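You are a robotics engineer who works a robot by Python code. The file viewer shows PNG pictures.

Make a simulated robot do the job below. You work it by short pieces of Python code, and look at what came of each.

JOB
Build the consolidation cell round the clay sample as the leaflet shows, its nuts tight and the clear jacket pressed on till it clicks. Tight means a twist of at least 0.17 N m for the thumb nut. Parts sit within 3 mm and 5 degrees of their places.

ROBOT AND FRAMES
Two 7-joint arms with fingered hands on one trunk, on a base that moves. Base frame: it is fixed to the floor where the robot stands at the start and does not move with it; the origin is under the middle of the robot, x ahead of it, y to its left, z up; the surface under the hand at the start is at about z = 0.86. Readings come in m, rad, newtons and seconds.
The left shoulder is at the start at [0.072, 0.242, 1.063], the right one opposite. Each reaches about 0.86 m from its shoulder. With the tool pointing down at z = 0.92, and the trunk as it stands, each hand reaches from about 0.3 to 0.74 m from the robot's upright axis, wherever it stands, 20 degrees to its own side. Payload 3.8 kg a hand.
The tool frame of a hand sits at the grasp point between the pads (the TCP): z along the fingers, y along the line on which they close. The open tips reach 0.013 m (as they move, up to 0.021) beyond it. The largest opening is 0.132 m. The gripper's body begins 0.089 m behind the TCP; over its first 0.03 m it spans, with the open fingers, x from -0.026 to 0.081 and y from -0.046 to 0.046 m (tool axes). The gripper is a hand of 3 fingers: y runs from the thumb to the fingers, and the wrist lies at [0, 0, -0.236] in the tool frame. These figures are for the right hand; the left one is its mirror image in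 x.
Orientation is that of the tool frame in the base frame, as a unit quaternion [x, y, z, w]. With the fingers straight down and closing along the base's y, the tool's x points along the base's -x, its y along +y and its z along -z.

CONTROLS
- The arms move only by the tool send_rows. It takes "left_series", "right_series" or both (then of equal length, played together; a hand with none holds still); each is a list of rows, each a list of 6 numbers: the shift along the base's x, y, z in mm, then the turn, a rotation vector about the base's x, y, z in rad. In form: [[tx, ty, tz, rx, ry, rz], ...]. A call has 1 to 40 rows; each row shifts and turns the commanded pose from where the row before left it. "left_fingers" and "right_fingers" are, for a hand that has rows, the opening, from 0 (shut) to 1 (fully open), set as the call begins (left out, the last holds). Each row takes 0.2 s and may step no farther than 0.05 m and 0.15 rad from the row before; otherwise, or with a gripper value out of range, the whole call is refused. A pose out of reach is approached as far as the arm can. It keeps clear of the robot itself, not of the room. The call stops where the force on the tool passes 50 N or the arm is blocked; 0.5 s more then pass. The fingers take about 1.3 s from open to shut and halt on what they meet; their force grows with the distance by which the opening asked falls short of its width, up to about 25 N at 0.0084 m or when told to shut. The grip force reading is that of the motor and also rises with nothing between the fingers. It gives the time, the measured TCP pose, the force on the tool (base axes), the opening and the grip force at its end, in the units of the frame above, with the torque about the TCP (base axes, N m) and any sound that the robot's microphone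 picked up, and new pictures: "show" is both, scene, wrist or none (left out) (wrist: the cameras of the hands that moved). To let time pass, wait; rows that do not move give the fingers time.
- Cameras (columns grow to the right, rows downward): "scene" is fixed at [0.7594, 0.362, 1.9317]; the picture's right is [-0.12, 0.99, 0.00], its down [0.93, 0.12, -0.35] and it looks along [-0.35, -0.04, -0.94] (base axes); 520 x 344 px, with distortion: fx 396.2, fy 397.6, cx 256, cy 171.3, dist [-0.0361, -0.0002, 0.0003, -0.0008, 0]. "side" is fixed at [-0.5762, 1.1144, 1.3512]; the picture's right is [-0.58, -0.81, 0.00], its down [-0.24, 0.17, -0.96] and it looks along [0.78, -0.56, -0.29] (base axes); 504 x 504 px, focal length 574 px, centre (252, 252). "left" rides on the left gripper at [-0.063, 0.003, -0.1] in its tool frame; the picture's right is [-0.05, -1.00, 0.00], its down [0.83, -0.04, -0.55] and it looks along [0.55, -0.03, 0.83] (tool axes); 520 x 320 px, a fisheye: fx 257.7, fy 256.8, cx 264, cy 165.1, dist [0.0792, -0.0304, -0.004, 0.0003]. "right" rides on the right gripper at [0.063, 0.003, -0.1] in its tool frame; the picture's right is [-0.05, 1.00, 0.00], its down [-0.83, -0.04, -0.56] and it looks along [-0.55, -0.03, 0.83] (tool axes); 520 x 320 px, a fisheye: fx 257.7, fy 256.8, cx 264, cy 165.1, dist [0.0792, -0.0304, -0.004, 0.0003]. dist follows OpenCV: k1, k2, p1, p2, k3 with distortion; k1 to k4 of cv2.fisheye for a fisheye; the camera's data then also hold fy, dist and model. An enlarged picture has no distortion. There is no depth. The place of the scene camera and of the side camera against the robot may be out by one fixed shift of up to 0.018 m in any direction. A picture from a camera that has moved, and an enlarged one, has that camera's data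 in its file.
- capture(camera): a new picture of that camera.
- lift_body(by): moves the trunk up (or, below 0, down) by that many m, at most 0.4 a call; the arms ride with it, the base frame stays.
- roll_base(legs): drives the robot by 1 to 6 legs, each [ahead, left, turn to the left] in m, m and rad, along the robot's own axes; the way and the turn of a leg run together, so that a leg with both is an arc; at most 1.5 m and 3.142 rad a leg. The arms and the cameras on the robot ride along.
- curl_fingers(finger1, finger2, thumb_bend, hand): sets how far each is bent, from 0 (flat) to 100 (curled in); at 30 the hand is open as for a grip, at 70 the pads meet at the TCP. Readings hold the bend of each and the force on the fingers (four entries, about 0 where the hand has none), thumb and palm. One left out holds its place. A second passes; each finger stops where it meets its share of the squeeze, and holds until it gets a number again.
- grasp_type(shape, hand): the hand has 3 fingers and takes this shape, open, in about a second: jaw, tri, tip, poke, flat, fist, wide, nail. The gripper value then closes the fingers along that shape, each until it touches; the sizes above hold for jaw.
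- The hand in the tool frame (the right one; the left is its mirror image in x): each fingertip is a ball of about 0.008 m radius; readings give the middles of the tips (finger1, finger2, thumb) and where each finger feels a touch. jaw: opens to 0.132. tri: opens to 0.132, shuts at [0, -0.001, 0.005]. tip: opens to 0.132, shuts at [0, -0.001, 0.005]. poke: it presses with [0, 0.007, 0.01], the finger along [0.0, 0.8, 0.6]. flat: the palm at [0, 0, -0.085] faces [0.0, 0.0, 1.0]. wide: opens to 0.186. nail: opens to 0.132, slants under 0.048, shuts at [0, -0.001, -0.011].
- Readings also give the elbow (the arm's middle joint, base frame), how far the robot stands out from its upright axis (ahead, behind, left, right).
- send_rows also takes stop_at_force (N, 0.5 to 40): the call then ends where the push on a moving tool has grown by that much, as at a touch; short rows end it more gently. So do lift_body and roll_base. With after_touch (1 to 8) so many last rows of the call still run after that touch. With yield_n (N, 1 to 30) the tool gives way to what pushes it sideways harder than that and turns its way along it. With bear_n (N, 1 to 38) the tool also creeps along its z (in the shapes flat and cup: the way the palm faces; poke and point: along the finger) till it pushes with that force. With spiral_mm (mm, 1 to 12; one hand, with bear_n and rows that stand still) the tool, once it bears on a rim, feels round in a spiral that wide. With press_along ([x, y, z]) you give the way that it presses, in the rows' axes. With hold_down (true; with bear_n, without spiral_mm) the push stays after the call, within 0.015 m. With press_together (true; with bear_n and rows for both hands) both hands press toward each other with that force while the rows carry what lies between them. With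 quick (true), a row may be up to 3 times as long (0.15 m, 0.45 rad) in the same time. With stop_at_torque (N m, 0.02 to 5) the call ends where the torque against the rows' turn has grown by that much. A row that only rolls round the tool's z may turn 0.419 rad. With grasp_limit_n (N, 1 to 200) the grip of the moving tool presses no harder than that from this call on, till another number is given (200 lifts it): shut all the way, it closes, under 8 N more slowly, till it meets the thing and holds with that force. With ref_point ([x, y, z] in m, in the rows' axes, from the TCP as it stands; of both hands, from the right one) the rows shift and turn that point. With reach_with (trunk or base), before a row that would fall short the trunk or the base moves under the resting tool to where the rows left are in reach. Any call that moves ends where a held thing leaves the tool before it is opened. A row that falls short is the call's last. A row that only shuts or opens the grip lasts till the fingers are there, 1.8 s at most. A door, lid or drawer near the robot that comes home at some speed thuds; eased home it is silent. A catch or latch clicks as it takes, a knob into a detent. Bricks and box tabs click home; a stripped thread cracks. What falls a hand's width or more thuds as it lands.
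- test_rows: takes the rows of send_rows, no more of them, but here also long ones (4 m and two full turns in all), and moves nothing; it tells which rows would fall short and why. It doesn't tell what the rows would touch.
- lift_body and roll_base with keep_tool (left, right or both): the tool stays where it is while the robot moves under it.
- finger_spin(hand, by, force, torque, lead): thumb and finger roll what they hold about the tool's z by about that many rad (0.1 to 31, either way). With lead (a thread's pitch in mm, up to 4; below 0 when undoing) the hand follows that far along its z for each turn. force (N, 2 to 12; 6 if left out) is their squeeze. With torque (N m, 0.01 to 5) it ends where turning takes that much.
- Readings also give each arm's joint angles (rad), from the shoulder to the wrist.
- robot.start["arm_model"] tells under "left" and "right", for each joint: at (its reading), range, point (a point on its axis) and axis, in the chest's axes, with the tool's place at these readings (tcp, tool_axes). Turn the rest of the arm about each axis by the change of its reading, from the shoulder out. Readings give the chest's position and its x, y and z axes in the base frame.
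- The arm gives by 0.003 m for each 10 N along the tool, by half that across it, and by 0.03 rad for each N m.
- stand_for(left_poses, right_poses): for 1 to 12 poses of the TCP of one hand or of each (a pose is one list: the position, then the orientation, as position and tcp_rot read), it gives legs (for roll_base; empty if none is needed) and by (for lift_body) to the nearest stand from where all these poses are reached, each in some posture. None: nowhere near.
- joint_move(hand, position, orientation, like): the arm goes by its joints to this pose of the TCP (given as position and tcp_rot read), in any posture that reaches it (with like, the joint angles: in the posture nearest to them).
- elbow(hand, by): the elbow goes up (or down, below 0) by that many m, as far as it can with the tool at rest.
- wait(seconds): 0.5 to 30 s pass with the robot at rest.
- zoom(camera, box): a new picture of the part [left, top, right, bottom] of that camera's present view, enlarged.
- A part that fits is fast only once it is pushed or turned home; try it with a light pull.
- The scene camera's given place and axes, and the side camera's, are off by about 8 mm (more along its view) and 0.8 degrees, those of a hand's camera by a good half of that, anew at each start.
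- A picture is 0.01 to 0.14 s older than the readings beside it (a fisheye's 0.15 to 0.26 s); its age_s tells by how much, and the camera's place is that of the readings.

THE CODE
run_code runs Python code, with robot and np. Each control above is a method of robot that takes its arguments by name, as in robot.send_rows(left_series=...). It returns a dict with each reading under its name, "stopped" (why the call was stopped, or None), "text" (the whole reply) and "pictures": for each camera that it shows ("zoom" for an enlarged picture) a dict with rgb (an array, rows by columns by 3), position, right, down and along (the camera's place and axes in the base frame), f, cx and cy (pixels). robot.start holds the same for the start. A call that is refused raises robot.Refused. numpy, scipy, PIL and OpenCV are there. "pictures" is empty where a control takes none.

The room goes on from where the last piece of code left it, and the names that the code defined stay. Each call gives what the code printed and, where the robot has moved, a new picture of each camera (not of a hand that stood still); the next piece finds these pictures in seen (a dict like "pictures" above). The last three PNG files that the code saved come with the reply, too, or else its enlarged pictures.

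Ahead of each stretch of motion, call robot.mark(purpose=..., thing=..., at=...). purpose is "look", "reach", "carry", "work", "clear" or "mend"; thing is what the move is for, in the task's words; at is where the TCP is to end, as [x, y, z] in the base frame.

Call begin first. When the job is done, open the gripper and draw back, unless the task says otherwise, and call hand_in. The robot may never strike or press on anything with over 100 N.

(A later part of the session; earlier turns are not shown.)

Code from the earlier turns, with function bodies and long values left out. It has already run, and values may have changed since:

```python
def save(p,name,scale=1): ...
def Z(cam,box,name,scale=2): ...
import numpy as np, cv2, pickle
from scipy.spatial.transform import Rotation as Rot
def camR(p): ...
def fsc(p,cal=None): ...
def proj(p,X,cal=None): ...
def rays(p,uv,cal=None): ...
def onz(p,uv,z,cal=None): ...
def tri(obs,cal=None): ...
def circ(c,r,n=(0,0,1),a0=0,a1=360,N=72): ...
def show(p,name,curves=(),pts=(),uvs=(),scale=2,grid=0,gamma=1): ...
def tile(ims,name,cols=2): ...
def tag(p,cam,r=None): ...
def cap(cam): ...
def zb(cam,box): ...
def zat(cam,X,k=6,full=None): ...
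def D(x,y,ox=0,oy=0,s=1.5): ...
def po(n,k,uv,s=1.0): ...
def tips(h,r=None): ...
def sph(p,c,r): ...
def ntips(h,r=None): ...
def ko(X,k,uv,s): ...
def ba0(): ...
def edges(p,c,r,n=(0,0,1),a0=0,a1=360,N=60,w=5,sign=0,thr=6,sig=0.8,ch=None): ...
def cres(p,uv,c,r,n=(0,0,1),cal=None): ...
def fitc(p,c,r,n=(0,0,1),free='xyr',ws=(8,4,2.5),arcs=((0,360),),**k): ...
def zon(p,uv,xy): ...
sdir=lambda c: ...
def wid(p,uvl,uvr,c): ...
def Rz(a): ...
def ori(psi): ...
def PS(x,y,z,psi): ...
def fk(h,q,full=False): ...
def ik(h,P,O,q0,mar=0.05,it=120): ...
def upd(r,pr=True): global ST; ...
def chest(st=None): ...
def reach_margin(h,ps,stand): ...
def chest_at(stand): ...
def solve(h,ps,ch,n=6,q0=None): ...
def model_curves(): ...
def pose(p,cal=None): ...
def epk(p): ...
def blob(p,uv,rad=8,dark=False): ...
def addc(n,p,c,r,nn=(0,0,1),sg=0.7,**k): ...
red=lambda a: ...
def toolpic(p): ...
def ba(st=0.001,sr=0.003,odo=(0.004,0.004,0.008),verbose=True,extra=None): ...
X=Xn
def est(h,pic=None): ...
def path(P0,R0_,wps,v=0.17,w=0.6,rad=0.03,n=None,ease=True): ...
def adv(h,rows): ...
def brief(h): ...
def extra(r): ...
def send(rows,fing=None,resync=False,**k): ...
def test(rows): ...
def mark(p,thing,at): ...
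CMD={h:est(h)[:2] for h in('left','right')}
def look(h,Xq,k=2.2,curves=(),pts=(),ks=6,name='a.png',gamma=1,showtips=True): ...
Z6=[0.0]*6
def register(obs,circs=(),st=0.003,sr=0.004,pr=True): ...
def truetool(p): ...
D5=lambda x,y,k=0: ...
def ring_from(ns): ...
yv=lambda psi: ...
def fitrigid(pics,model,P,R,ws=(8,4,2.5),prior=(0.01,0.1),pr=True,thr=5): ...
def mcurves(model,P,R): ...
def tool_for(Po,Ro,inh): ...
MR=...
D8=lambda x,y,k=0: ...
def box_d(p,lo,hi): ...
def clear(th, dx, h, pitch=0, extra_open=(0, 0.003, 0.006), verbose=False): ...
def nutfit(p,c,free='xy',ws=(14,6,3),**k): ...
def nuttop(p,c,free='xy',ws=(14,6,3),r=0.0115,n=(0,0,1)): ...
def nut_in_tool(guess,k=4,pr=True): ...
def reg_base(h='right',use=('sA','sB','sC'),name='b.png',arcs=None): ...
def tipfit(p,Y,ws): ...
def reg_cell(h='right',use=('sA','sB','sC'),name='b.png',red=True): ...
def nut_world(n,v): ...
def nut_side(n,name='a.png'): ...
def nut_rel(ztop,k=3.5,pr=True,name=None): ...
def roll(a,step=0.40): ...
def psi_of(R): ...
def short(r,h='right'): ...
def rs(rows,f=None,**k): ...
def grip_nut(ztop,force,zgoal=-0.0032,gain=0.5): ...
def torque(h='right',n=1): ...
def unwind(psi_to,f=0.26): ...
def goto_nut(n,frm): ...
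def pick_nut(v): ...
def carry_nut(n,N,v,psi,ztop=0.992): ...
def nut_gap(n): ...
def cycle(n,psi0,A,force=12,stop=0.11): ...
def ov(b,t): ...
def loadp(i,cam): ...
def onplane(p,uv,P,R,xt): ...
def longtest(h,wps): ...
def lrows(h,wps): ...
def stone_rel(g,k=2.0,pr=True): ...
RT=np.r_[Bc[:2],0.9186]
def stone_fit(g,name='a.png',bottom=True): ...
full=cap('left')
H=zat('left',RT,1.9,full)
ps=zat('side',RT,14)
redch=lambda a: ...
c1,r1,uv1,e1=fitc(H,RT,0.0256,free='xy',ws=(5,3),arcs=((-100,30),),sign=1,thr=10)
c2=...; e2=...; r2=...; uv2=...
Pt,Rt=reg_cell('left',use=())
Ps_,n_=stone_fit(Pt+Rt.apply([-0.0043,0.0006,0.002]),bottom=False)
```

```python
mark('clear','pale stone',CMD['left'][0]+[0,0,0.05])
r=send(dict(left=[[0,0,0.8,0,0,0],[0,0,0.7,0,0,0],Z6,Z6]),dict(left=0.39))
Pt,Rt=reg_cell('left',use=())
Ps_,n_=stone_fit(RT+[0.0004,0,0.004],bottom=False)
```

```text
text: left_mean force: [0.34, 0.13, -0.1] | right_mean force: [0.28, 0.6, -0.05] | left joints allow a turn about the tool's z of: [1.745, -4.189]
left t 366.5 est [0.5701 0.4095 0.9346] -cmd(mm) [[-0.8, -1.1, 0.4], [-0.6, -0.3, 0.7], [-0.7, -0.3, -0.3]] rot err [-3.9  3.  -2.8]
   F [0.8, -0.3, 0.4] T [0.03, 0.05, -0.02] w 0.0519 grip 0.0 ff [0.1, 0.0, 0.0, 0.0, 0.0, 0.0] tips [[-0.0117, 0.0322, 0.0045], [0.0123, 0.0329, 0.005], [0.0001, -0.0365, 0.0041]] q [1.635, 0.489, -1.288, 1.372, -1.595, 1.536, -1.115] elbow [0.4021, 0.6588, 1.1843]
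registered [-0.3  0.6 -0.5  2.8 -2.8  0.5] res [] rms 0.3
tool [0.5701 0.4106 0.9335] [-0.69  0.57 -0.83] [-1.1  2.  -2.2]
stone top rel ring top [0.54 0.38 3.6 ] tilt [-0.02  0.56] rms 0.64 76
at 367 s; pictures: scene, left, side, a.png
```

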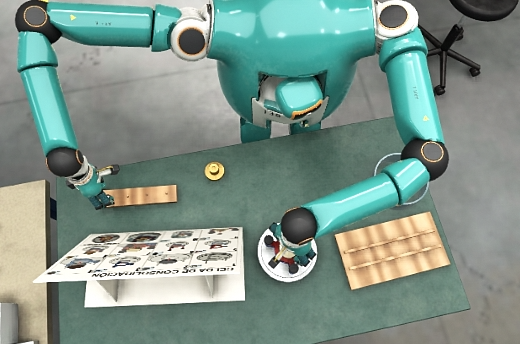

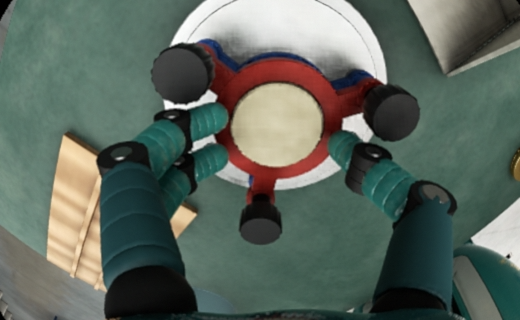

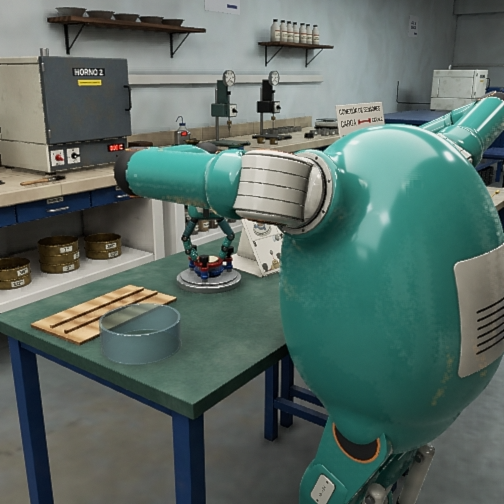

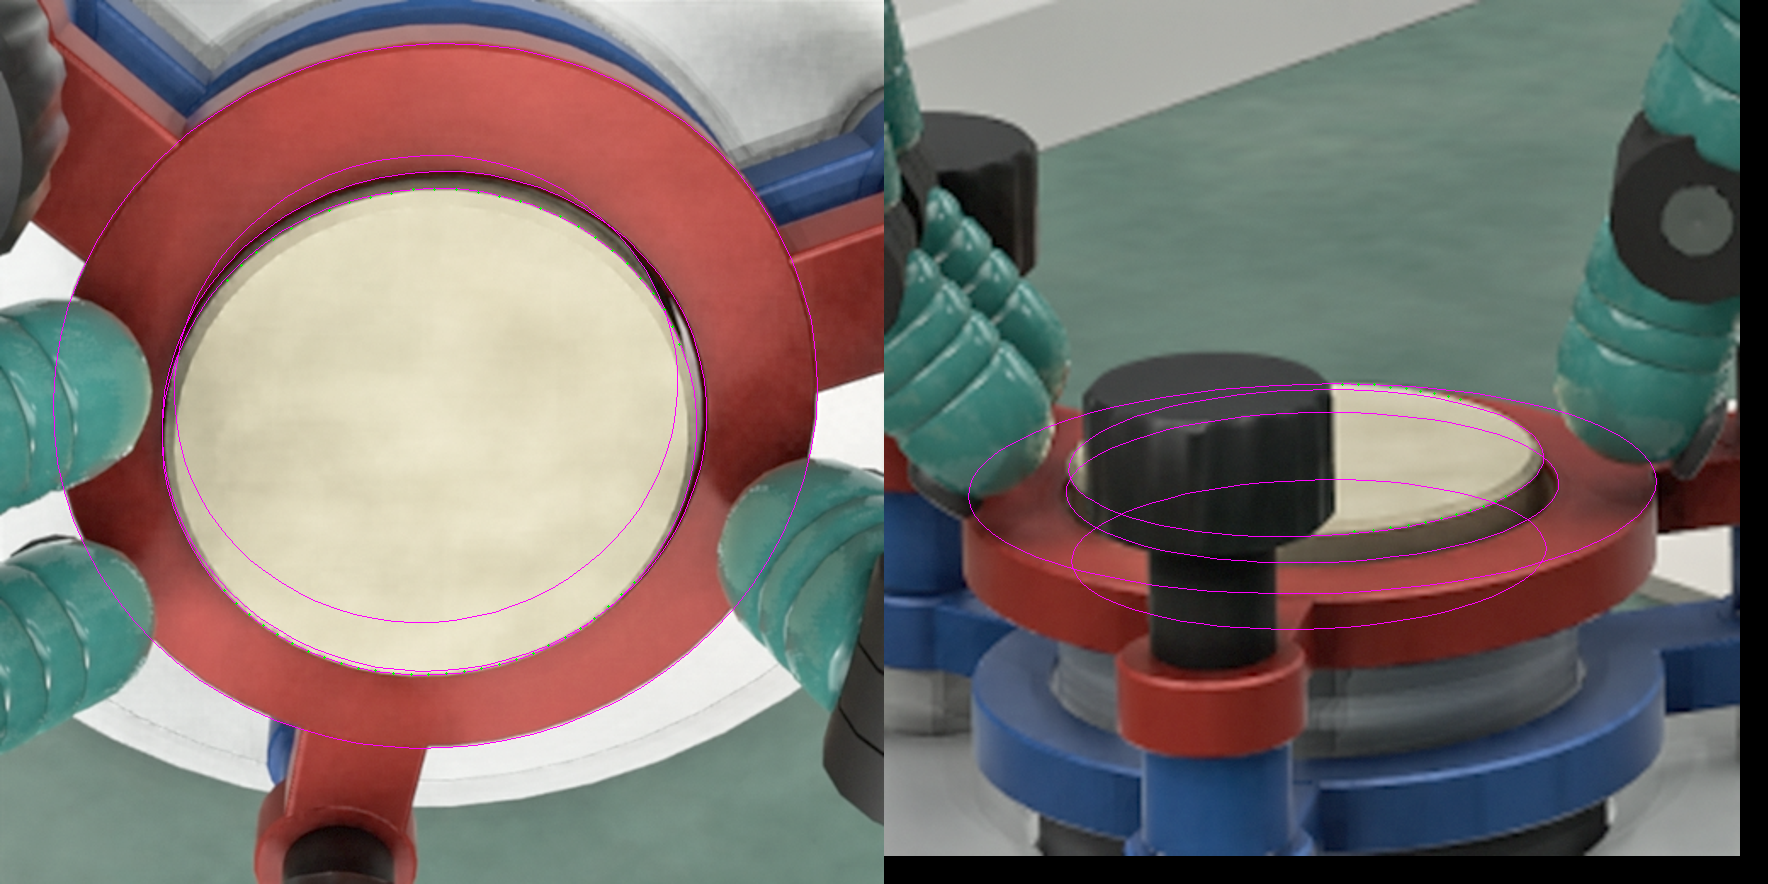

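```python
STONE=Ps_.copy()
psiC=-35; inhC=np.array([0,0.002,-0.0048]); GC=X['cap']-ori(psiC).apply(inhC); P=CMD['left'][0]
rows=path(*CMD['left'],[([P[0],P[1],0.975],None),([P[0]-0.025,P[1]-0.02,0.99],None),([0.47,0.30,0.985],None),([GC[0]+0.012,GC[1]+0.014,0.95],ori(psiC)),(GC+[0,0,0.04],None),(GC+[0,0,0.027],None)],v=0.18,rad=0.015)+[Z6,Z6]
t=test(dict(left=rows)); assert 'every row' in t['text']
mark('reach','brass cap',GC); r=send(dict(left=rows))
full=cap('left'); Pt,Rt=truetool(full); H=zat('left',X['cap']-[0,0,0.012],2.0,full)
cc=[circ(X['cap'],0.014),circ(X['cap']-[0,0,0.0225],0.0285),circ(X['cap']-[0,0,0.030],0.0285),circ(X['cap'],0.005)]
ps=zat('side',RT,14)
tile([show(H,None,curves=cc,scale=1.7,grid=50),show(ps,None,scale=1.7,gamma=0.6)],'a.png')
```

```text
test: every row is in reach
left fingertips at the last pose, as now bent (base frame): [[0.394, 0.195, 0.908], [0.375, 0.209, 0.908], [0.346, 0.147, 0.91]]
  text: left_mean force: [-0.18, -0.04, 0.0] | right_mean force: [0.02, -0.48, -0.23] | left joints allow a turn about the tool's z of: [2.443, -3.491]
left t 369.6 est [0.3639 0.1763 0.9129] -cmd(mm) [[-2.2, 0.4, -0.6], [-1.8, 0.7, 0.2], [-1.9, 1.0, -0.5]] rot err [-3.9  3.1 -2.8]
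   F [-0.5, 0.2, -0.4] T [0.01, 0.04, -0.02] w 0.0519 grip 0.1 ff [0.1, 0.0, 0.0, 0.2, 0.0, 0.0] tips [[-0.0117, 0.0322, 0.0045], [0.0123, 0.0329, 0.005], [0.0001, -0.0365, 0.0041]] q [1.784, -0.066, -1.353, 1.475, -1.618, 1.485, -0.435] elbow [0.3873, 0.4724, 1.177]
at 370 s; pictures: scene, left, side, a.png
```

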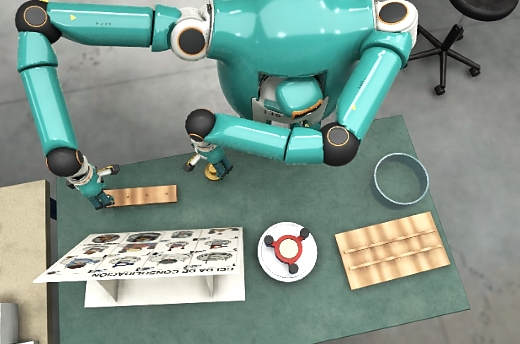

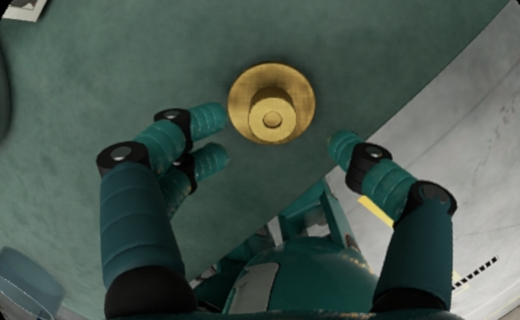

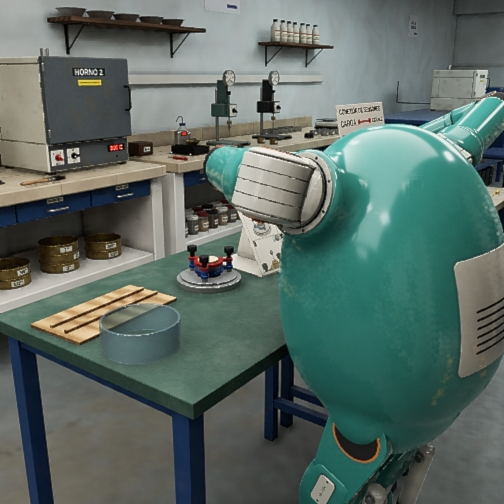

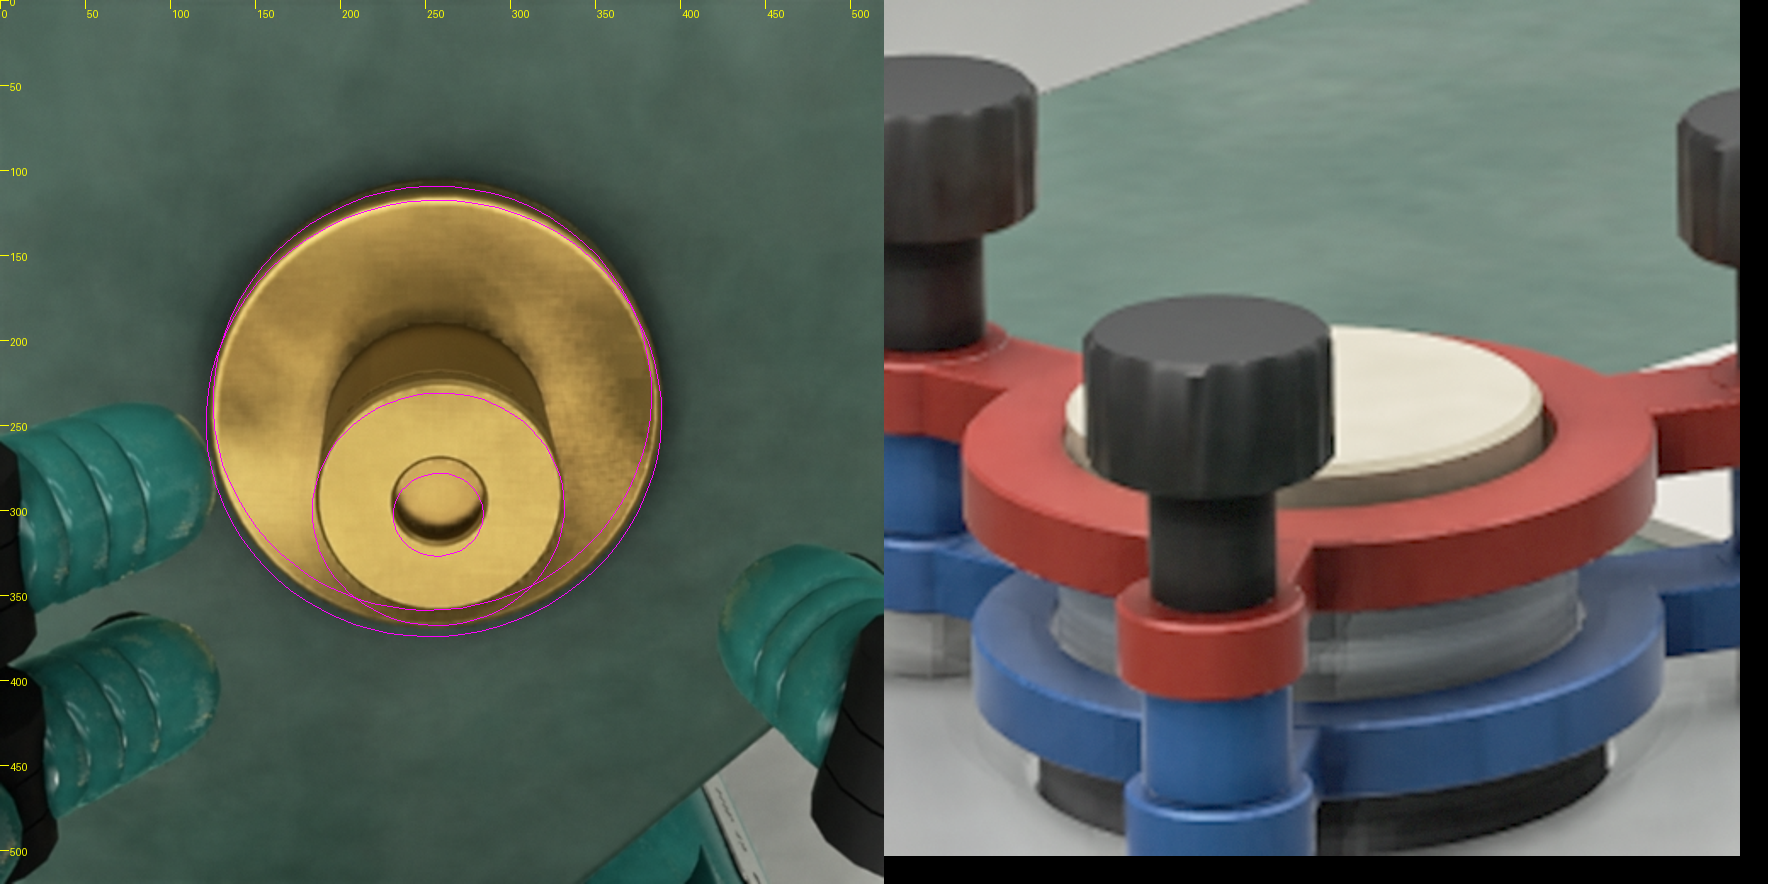

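```python
H=zat('left',X['cap']-[0,0,0.012],2.6,full)
cf,rf,uf,ef=fitc(H,[0.368,0.1765,0.8680],0.028,free='xyr',ws=(8,4,2.5),sign=-1,thr=10); print('flange top',cf,rf,ef)
ck,rk,uk,ek=fitc(H,[0.3685,0.1762,0.891],0.0054,free='xyr',ws=(8,4,2.5),sign=1,thr=8); print('socket',ck,rk,ek)
ct_,rt_,ut,et=fitc(H,[0.3685,0.1762,0.890],0.0138,free='xyr',ws=(6,4,2.5),sign=-1,thr=8); print('top',ct_,rt_,et)
cb,rb,ub,eb=fitc(H,[cf[0],cf[1],0.868],0.014,free='zr',ws=(6,4,2.5),arcs=((-110,40),),sign=1,thr=4); print('stem foot',cb,rb,eb)
cg,rg_,ug,eg=fitc(H,[cf[0],cf[1],0.8612],rf,free='z',ws=(3,2.5),arcs=((-80,10),),thr=2); print('flange foot',cg,rg_,eg)
show(H,'a.png',uvs=[uf,uk,ut,ub,ug],scale=2.2,gamma=0.6)
print(Pt,CMD['left'][0])
```

```text
flange top [0.3677 0.1766 0.868 ] 0.027830803137986988 0.32827707184908733
socket [0.3684 0.1763 0.891 ] 0.005399363065754091 0.12069476118019817
top [0.368  0.1765 0.89  ] 0.013376933628215928 0.14736471479527105
stem foot [0.3677 0.1766 0.8685] 0.014000959147918183 0.5056640514041838
flange foot [0.3677 0.1766 0.8679] 0.027830803137986988 0.42518635610503436
[0.3639 0.1766 0.9127] [0.3659 0.1756 0.9132]
at 370 s; pictures: a.png
```

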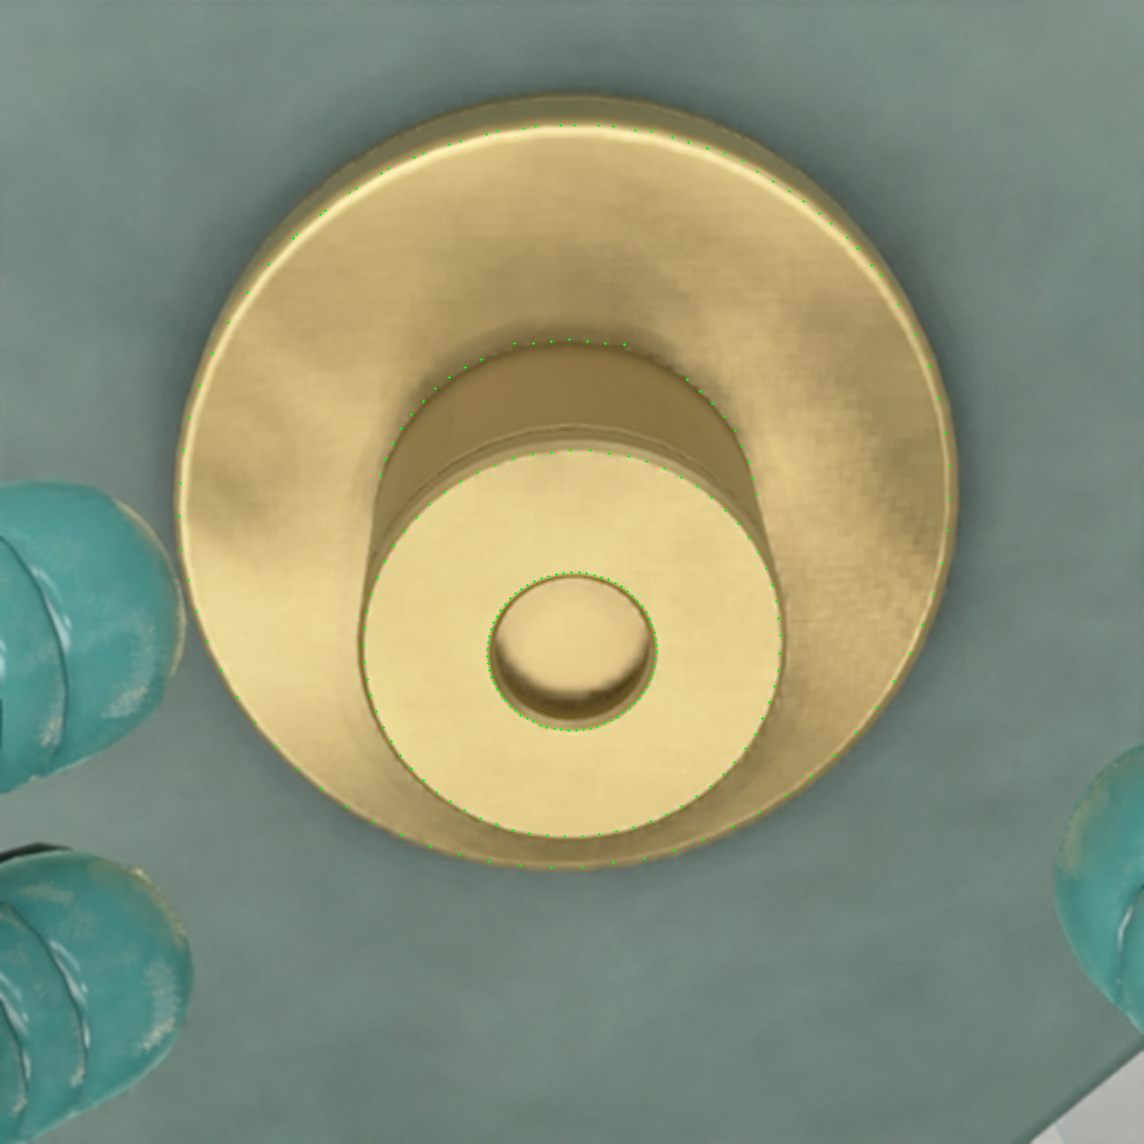

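```python
MC=[(np.array([0,0,0.0]),0.0054,dict(sign=1)),(np.array([0,0,0.0]),0.0134,dict(sign=-1)),(np.array([0,0,-0.0222]),0.02785,{})]
vC=Rt.inv().apply(np.array([0.3677,0.1766,0.8900])-Pt); print(vC)
d=CMD['left'][1].apply(vC-[0,0.002,-0.0038]); P=CMD['left'][0]
r=send(dict(left=path(*CMD['left'],[(P+d*[1,1,0.4],None),(P+d,None)],v=0.07,rad=0.003)),dict(left=0.28))
r=send(dict(left=[Z6]*4),dict(left=0.0),grasp_limit_n=14)
def cap_rel(g,name='a.png',side=False):
    full=cap('left'); Pt,Rt=truetool(full); gg=Pt+Rt.apply(g); H=zat('left',gg-[0,0,0.012],2.0,full); n=np.array([0,0,1.])
    c,_,uv,e=fitc(H,gg,0.0054,n,free='xy',ws=(16,8,4),sign=1,thr=8)
    P,R,E=fitrigid([H],MC,c,Rot.identity(),ws=(6,4,2.5),prior=(0.003,0.02))
    v=Rt.inv().apply(P-Pt); print('cap top in tool',(v*1000).round(2))
    show(H,name,uvs=[e[1] for e in E],curves=mcurves(MC,P,R),scale=1.7,gamma=0.7); return v,P,R
vC,Pc_,Rc_=cap_rel([0,0.002,-0.0038])
```

```text
[-0.0031  0.0023  0.0226]
  text: left joints allow a turn about the tool's z of: [2.443, -3.491]
left t 370.9 est [0.3679 0.1748 0.8864] -cmd(mm) [[0.1, 1.3, -0.9], [-1.7, 0.5, -0.4], [-0.4, 0.5, 0.1]] rot err [-3.1  2.9 -2.4]
   F [0.6, 0.4, 0.2] T [-0.02, 0.0, 0.02] w 0.0373 grip 0.0 ff [0.0, 0.1, 0.1, 0.0, 0.0, 0.0] tips [[-0.0117, 0.0262, 0.0058], [0.0121, 0.0258, 0.0052], [0.0003, -0.0273, 0.0032]] q [1.745, -0.087, -1.4, 1.44, -1.649, 1.445, -0.454] elbow [0.3842, 0.4691, 1.1603]
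  text: left_mean force: [0.31, 0.13, 0.06] | left_touch: [[-0.0081, 0.0118, 0.0051], [0.008, 0.0129, 0.0041], [0.0005, -0.0125, 0.0035]] | right_mean force: [0.0, 0.09, -0.14] | left joints allow a turn about the tool's z of: [2.443, -3.491]
left t 372.8 est [0.368  0.1749 0.8864] -cmd(mm) [[0.1, 1.4, -0.9], [-1.6, 0.5, -0.4], [-0.4, 0.7, 0.1]] rot err [-3.   2.6 -2.3]
   F [0.3, 0.0, 0.1] T [0.0, -0.05, 0.01] w 0.0222 grip 14.0 ff [6.1, 5.2, 0.0, 0.1, 10.8, 0.1] tips [[-0.0123, 0.0159, 0.006], [0.0121, 0.0186, 0.0043], [-0.0001, -0.0181, 0.0032]] q [1.745, -0.087, -1.4, 1.44, -1.649, 1.445, -0.454] elbow [0.3842, 0.4691, 1.1603]
fit [0.3684 0.1758 0.8911] euler zyx [0.01 0.88 1.35] inl 102 / 112 rms 0.51
cap top in tool [ 0.55  0.98 -4.22]
at 373 s; pictures: scene, left, side, a.png
```

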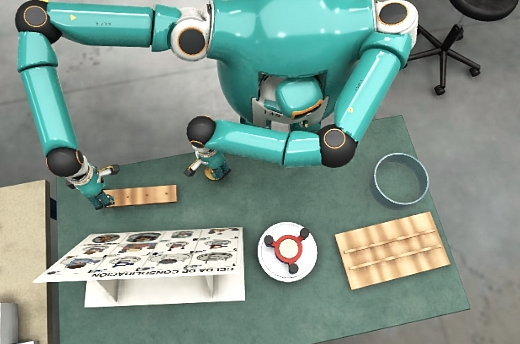

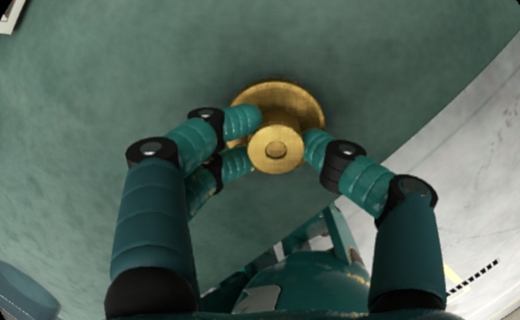

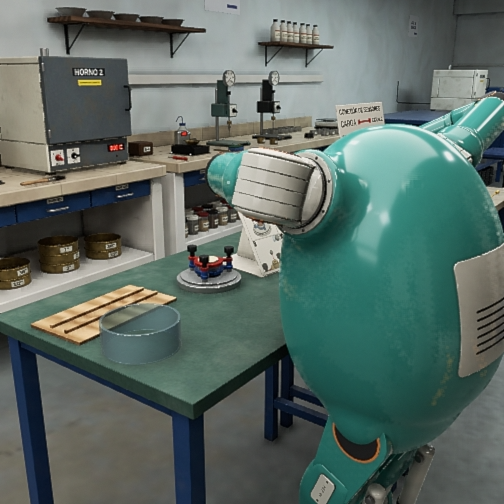

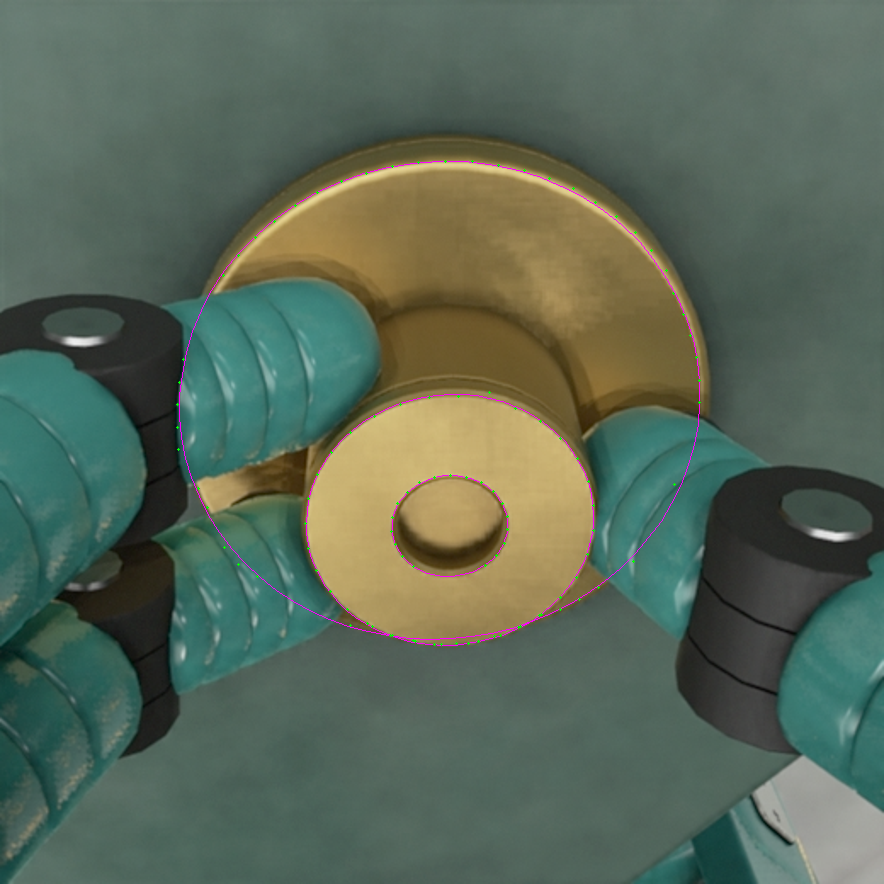

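```python
P=CMD['left'][0]
G=STONE+[0,0,0.005+0.030]-ori(psiC).apply(vC)+[-0.0003,0,0.001]
rows=[[0,0,3,0,0,0],[0,0,9,0,0,0]]; P1=P+[0,0,0.012]
rows+=path(P1,CMD['left'][1],[([P[0]+0.005,P[1]+0.008,0.935],None),([0.465,0.305,0.998],None),([G[0],G[1],0.998],None),(G,None)],v=0.16,rad=0.015)+[Z6,Z6]
t=test(dict(left=rows)); assert 'every row' in t['text']
mark('carry','brass cap',G-[0,0,0.006]); r=send(dict(left=rows))
Pt,Rt=reg_cell('left',use=())
vC2,Pc_,Rc_=cap_rel(vC,'b.png'); print('cap top rel stone top',(Pc_-STONE)*1000)
ps=zat('side',RT+[0,0,0.015],13); H=zat('left',RT+[0,0,0.015],1.6)
def capcur(P,R=Rot.identity()):
    n=R.apply([0,0,1]); return [circ(P,0.0134,n),circ(P-0.0225*n,0.0282,n),circ(P-0.0295*n,0.0282,n),circ(STONE-[0,0,0.001],0.0246),circ(RT,0.0356)]
tile([show(H,None,curves=capcur(Pc_,Rc_),scale=1.7,gamma=0.7),show(ps,None,curves=capcur(Pc_,Rc_),scale=1.7,gamma=0.6,grid=50)],'a.png')
```

```text
test: every row is in reach
left fingertips at the last pose, as now bent (base frame): [[0.592, 0.414, 0.949], [0.573, 0.429, 0.949], [0.562, 0.392, 0.951]]
  text: left_mean force: [-0.08, -0.3, -2.81] | left_touch: [[-0.0082, 0.012, 0.0051], [0.0077, 0.0135, 0.005], [0.0003, -0.0127, 0.0031]] | right_mean force: [-0.1, -0.13, 0.08] | left joints allow a turn about the tool's z of: [1.745, -4.014]
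left t 376.7 est [0.5732 0.4074 0.9539] -cmd(mm) [[0.7, -1.4, 0.1], [0.0, 0.1, -0.2], [0.7, 0.2, -0.2]] rot err [-3.   3.4 -2.7]
   F [-0.3, -0.5, -2.8] T [0.0, -0.04, 0.01] w 0.0217 grip 14.3 ff [6.1, 5.4, 0.1, 0.0, 10.6, 0.1] tips [[-0.0123, 0.0159, 0.006], [0.0121, 0.0186, 0.0043], [-0.0001, -0.0181, 0.0032]] q [1.672, 0.49, -1.283, 1.356, -1.562, 1.557, -1.122] elbow [0.4011, 0.6533, 1.1945]
registered [-1.2  0.4 -0.7  1.6 -3.1  0.1] res [] rms 0.3
tool [0.5725 0.4085 0.9529] [-0.2   0.79 -1.04] [-0.5  2.6 -2.3]
fit [0.573  0.4096 0.9571] euler zyx [0.   2.52 0.35] inl 108 / 118 rms 0.46
cap top in tool [ 0.24  1.09 -4.12]
cap top rel stone top [-0.1758  0.7053 34.8593]
at 377 s; pictures: scene, left, side, b.png, a.png
```

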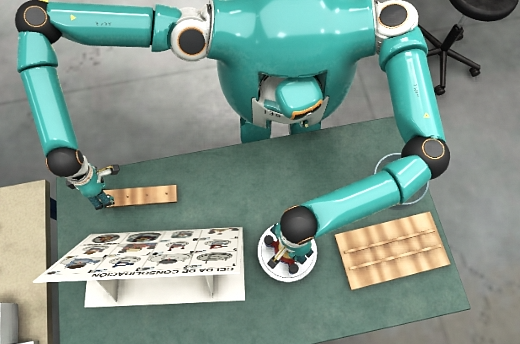

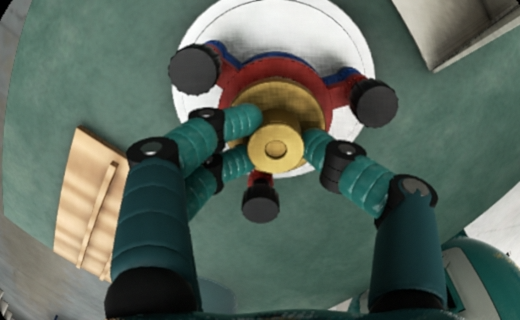

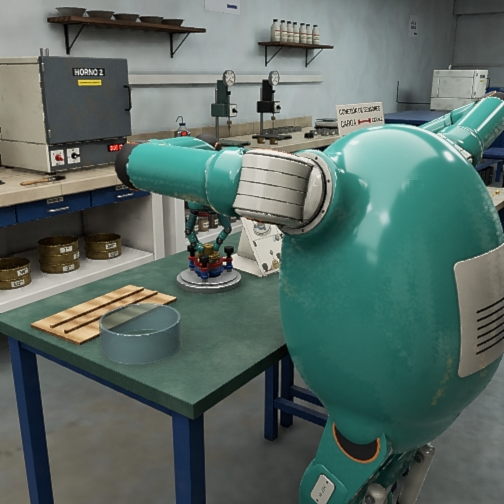

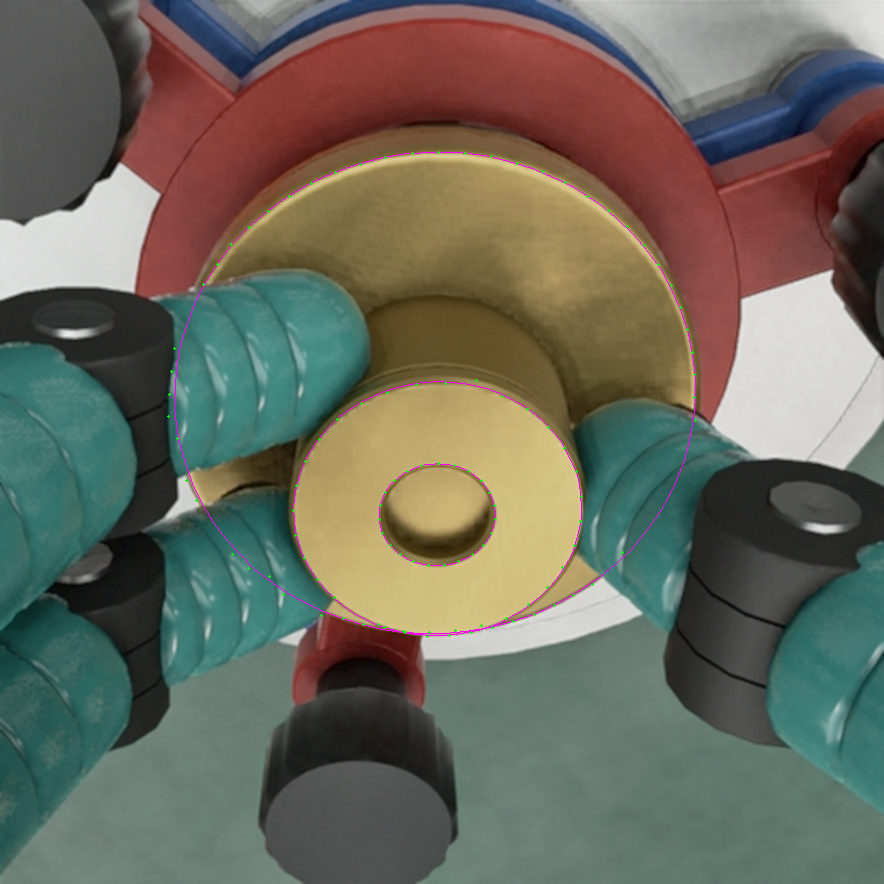

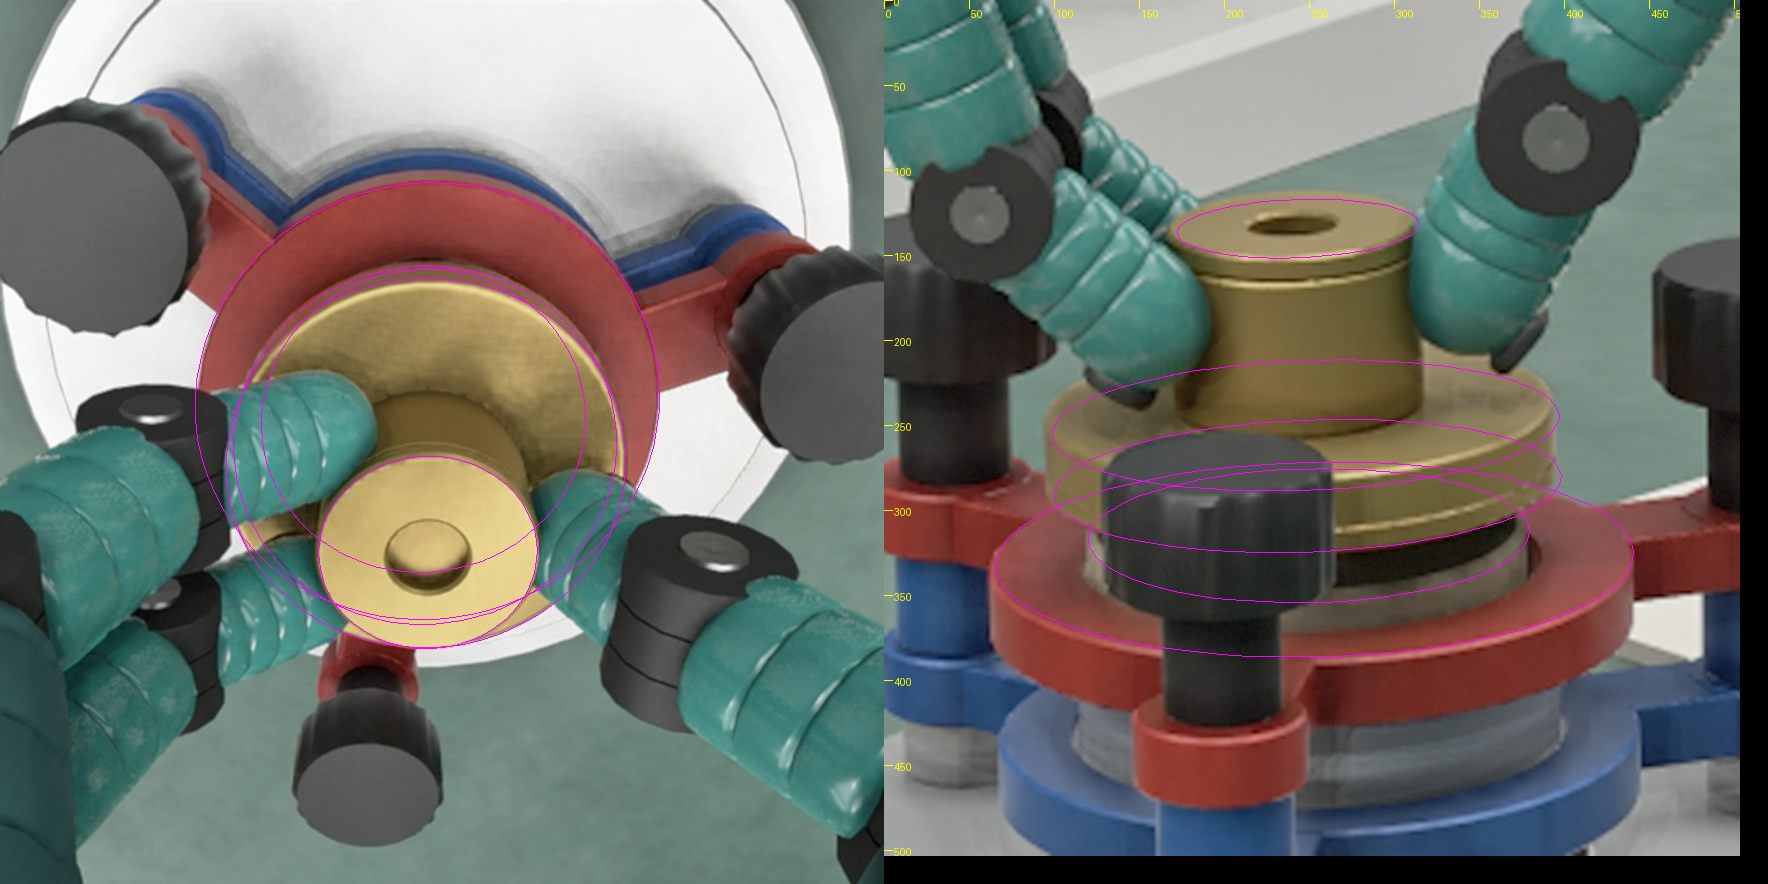

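```python
r=send(dict(left=[[0,-0.5,-1.5,0,0,0],[0,-0.4,-2.0,0,0,0]]+[[0,0,-1.0,0,0,0]]*7+[Z6]),stop_at_force=3.5)
Pt,Rt=reg_cell('left',use=())
vC2,Pc_,Rc_=cap_rel(vC,'b.png'); print('cap top rel stone top',(Pc_-STONE)*1000)
ps=zat('side',RT+[0,0,0.015],13); H=zat('left',RT+[0,0,0.015],1.6)
cur=capcur(STONE+[0,0,0.030])
tile([show(H,None,curves=cur,scale=1.7,gamma=0.7),show(ps,None,curves=cur,scale=1.7,gamma=0.6,grid=50)],'a.png')
```

```text
STOPPED: stopped in row 10 (left hand): the force on the tool changed by as much as was asked; the commanded pose now lies on the row's line, as far along as the tool got
  text: left_touch: [[-0.0079, 0.0118, 0.0048], [0.0068, 0.0126, 0.0054], [0.0007, -0.0128, 0.0028]] | left joints allow a turn about the tool's z of: [1.745, -4.014] | stopped in row 10 (left hand): the force on the tool changed by as much as was asked; the commanded pose now lies on the row's line, as far along as the tool got
left t 379.4 est [0.5715 0.4064 0.9458] -cmd(mm) [[-1.9, -0.9, 2.5], [-1.0, -0.5, 2.7], [-0.6, 0.0, 1.7]] rot err [-1.8  2.1 -2.8]
   F [0.8, 0.6, -1.4] T [0.02, -0.05, -0.02] w 0.0217 grip 13.8 ff [6.5, 5.5, 0.0, 0.0, 10.9, 0.0] tips [[-0.0123, 0.0159, 0.006], [0.0121, 0.0186, 0.0043], [-0.0001, -0.0181, 0.0032]] q [1.662, 0.485, -1.29, 1.36, -1.573, 1.545, -1.115] elbow [0.4034, 0.6551, 1.1882]
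registered [-0.5  0.5 -0.2  0.3 -1.6  1.5] res [] rms 0.29
tool [0.5717 0.4074 0.9448] [ 0.18  0.94 -0.95] [ 0.5  1.4 -1. ]
fit [0.572  0.4083 0.9491] euler zyx [0.   1.42 0.62] inl 106 / 116 rms 0.47
cap top in tool [ 0.34  0.94 -4.24]
cap top rel stone top [-1.1315 -0.5476 26.888 ]
at 379 s; pictures: scene, left, side, b.png, a.png
```

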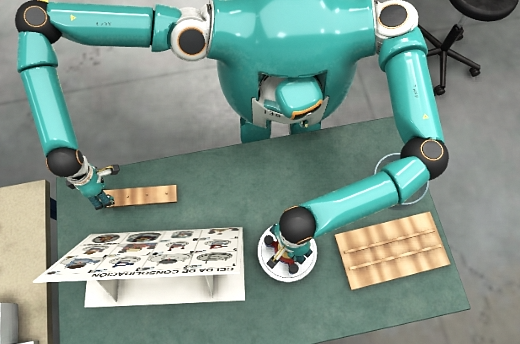

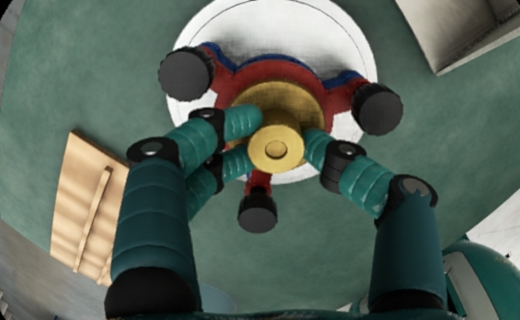

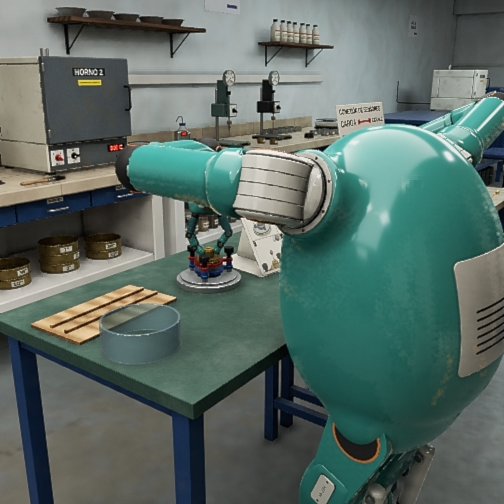

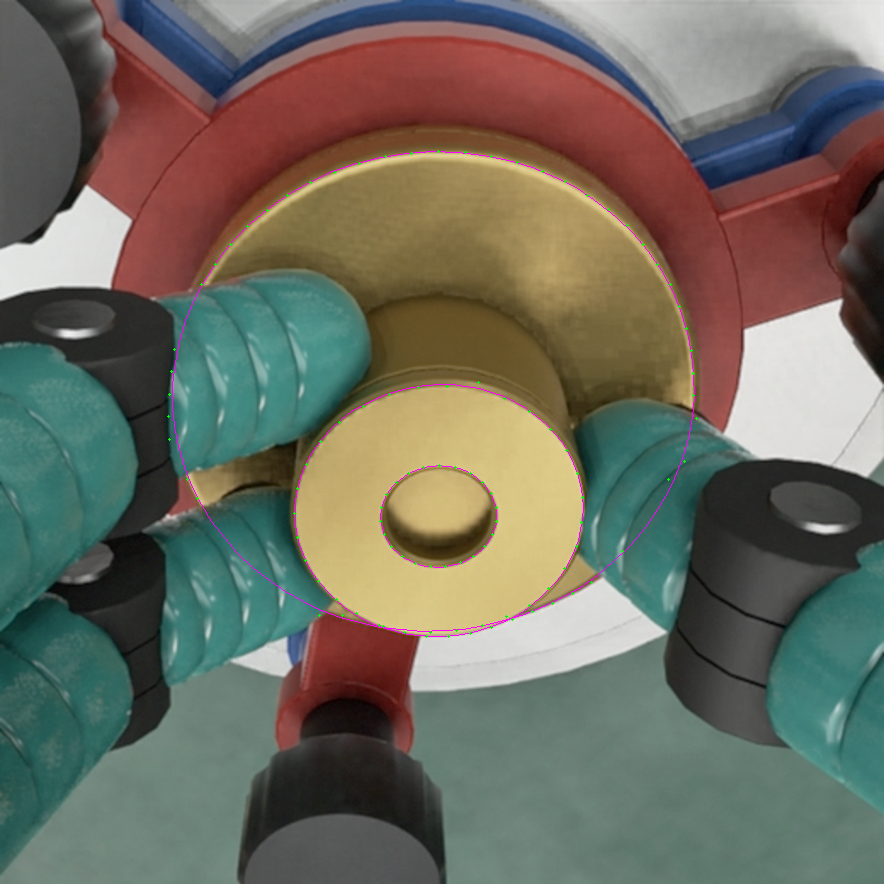

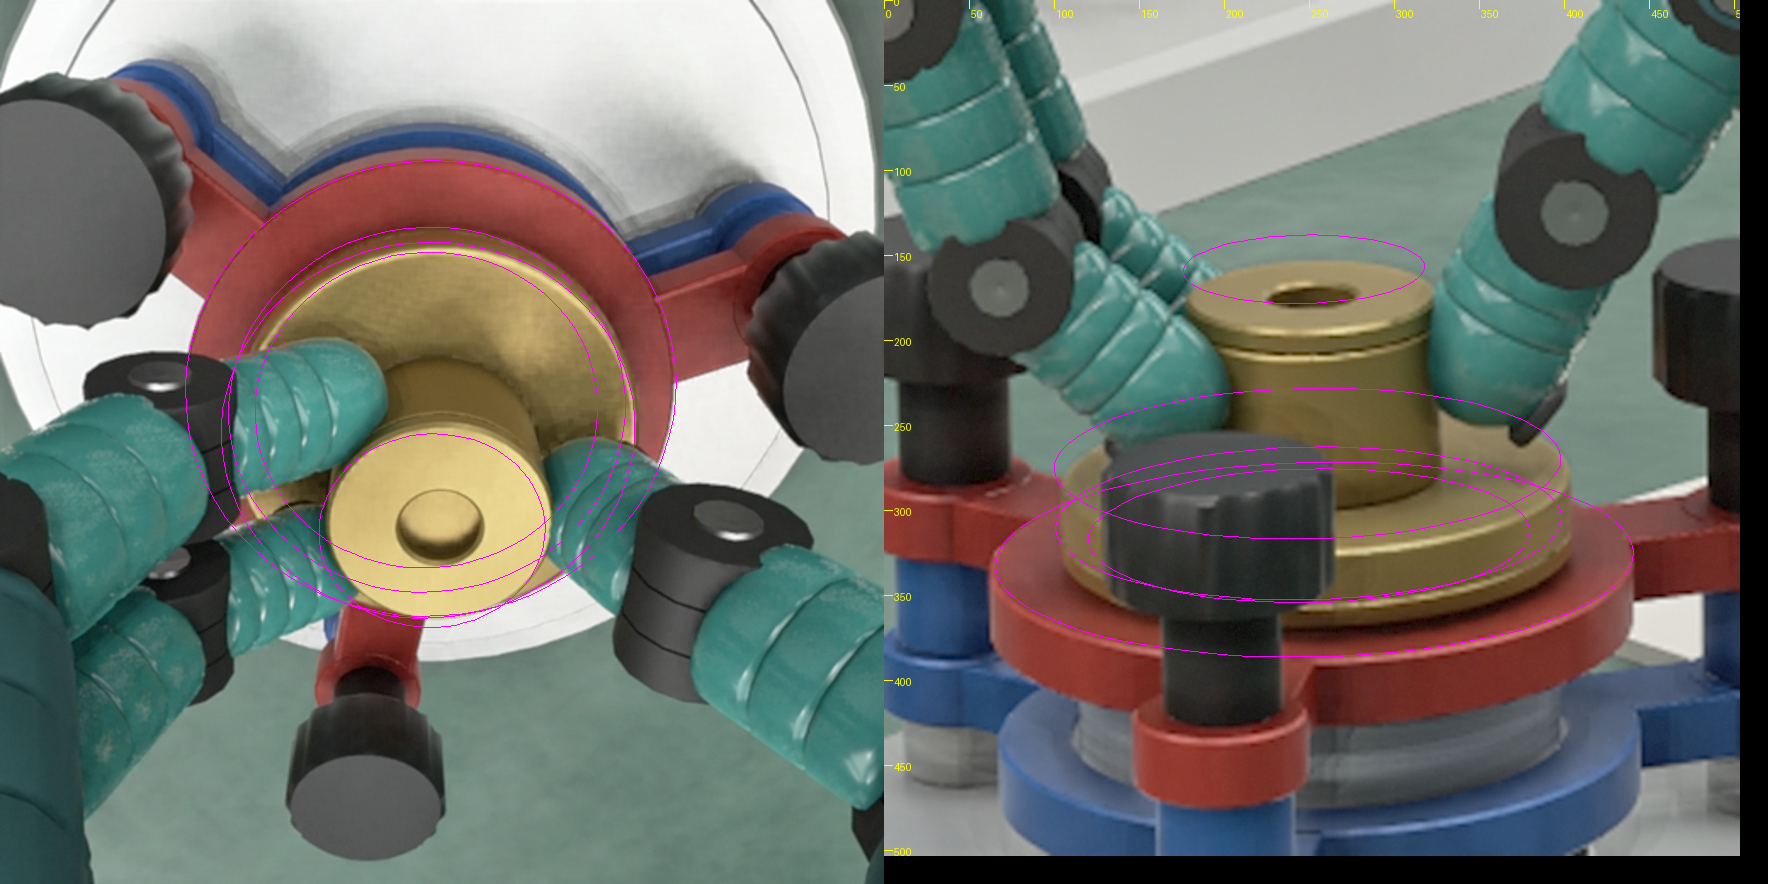

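```python
J0=np.array([0.343,0.700,0.915])
pj=zat('scene',J0-[0,0,0.02],5); pk=zat('side',J0-[0,0,0.025],4.6)
cur=[circ(J0,0.0705),circ(J0,0.0748),circ([J0[0],J0[1],0.8606],0.0748)]
tile([show(pj,None,curves=cur,scale=1.9,gamma=0.7,grid=50),show(pk,None,curves=cur,scale=1.9,gamma=0.7,grid=50)],'a.png')
```

```text
at 379 s; pictures: a.png
```

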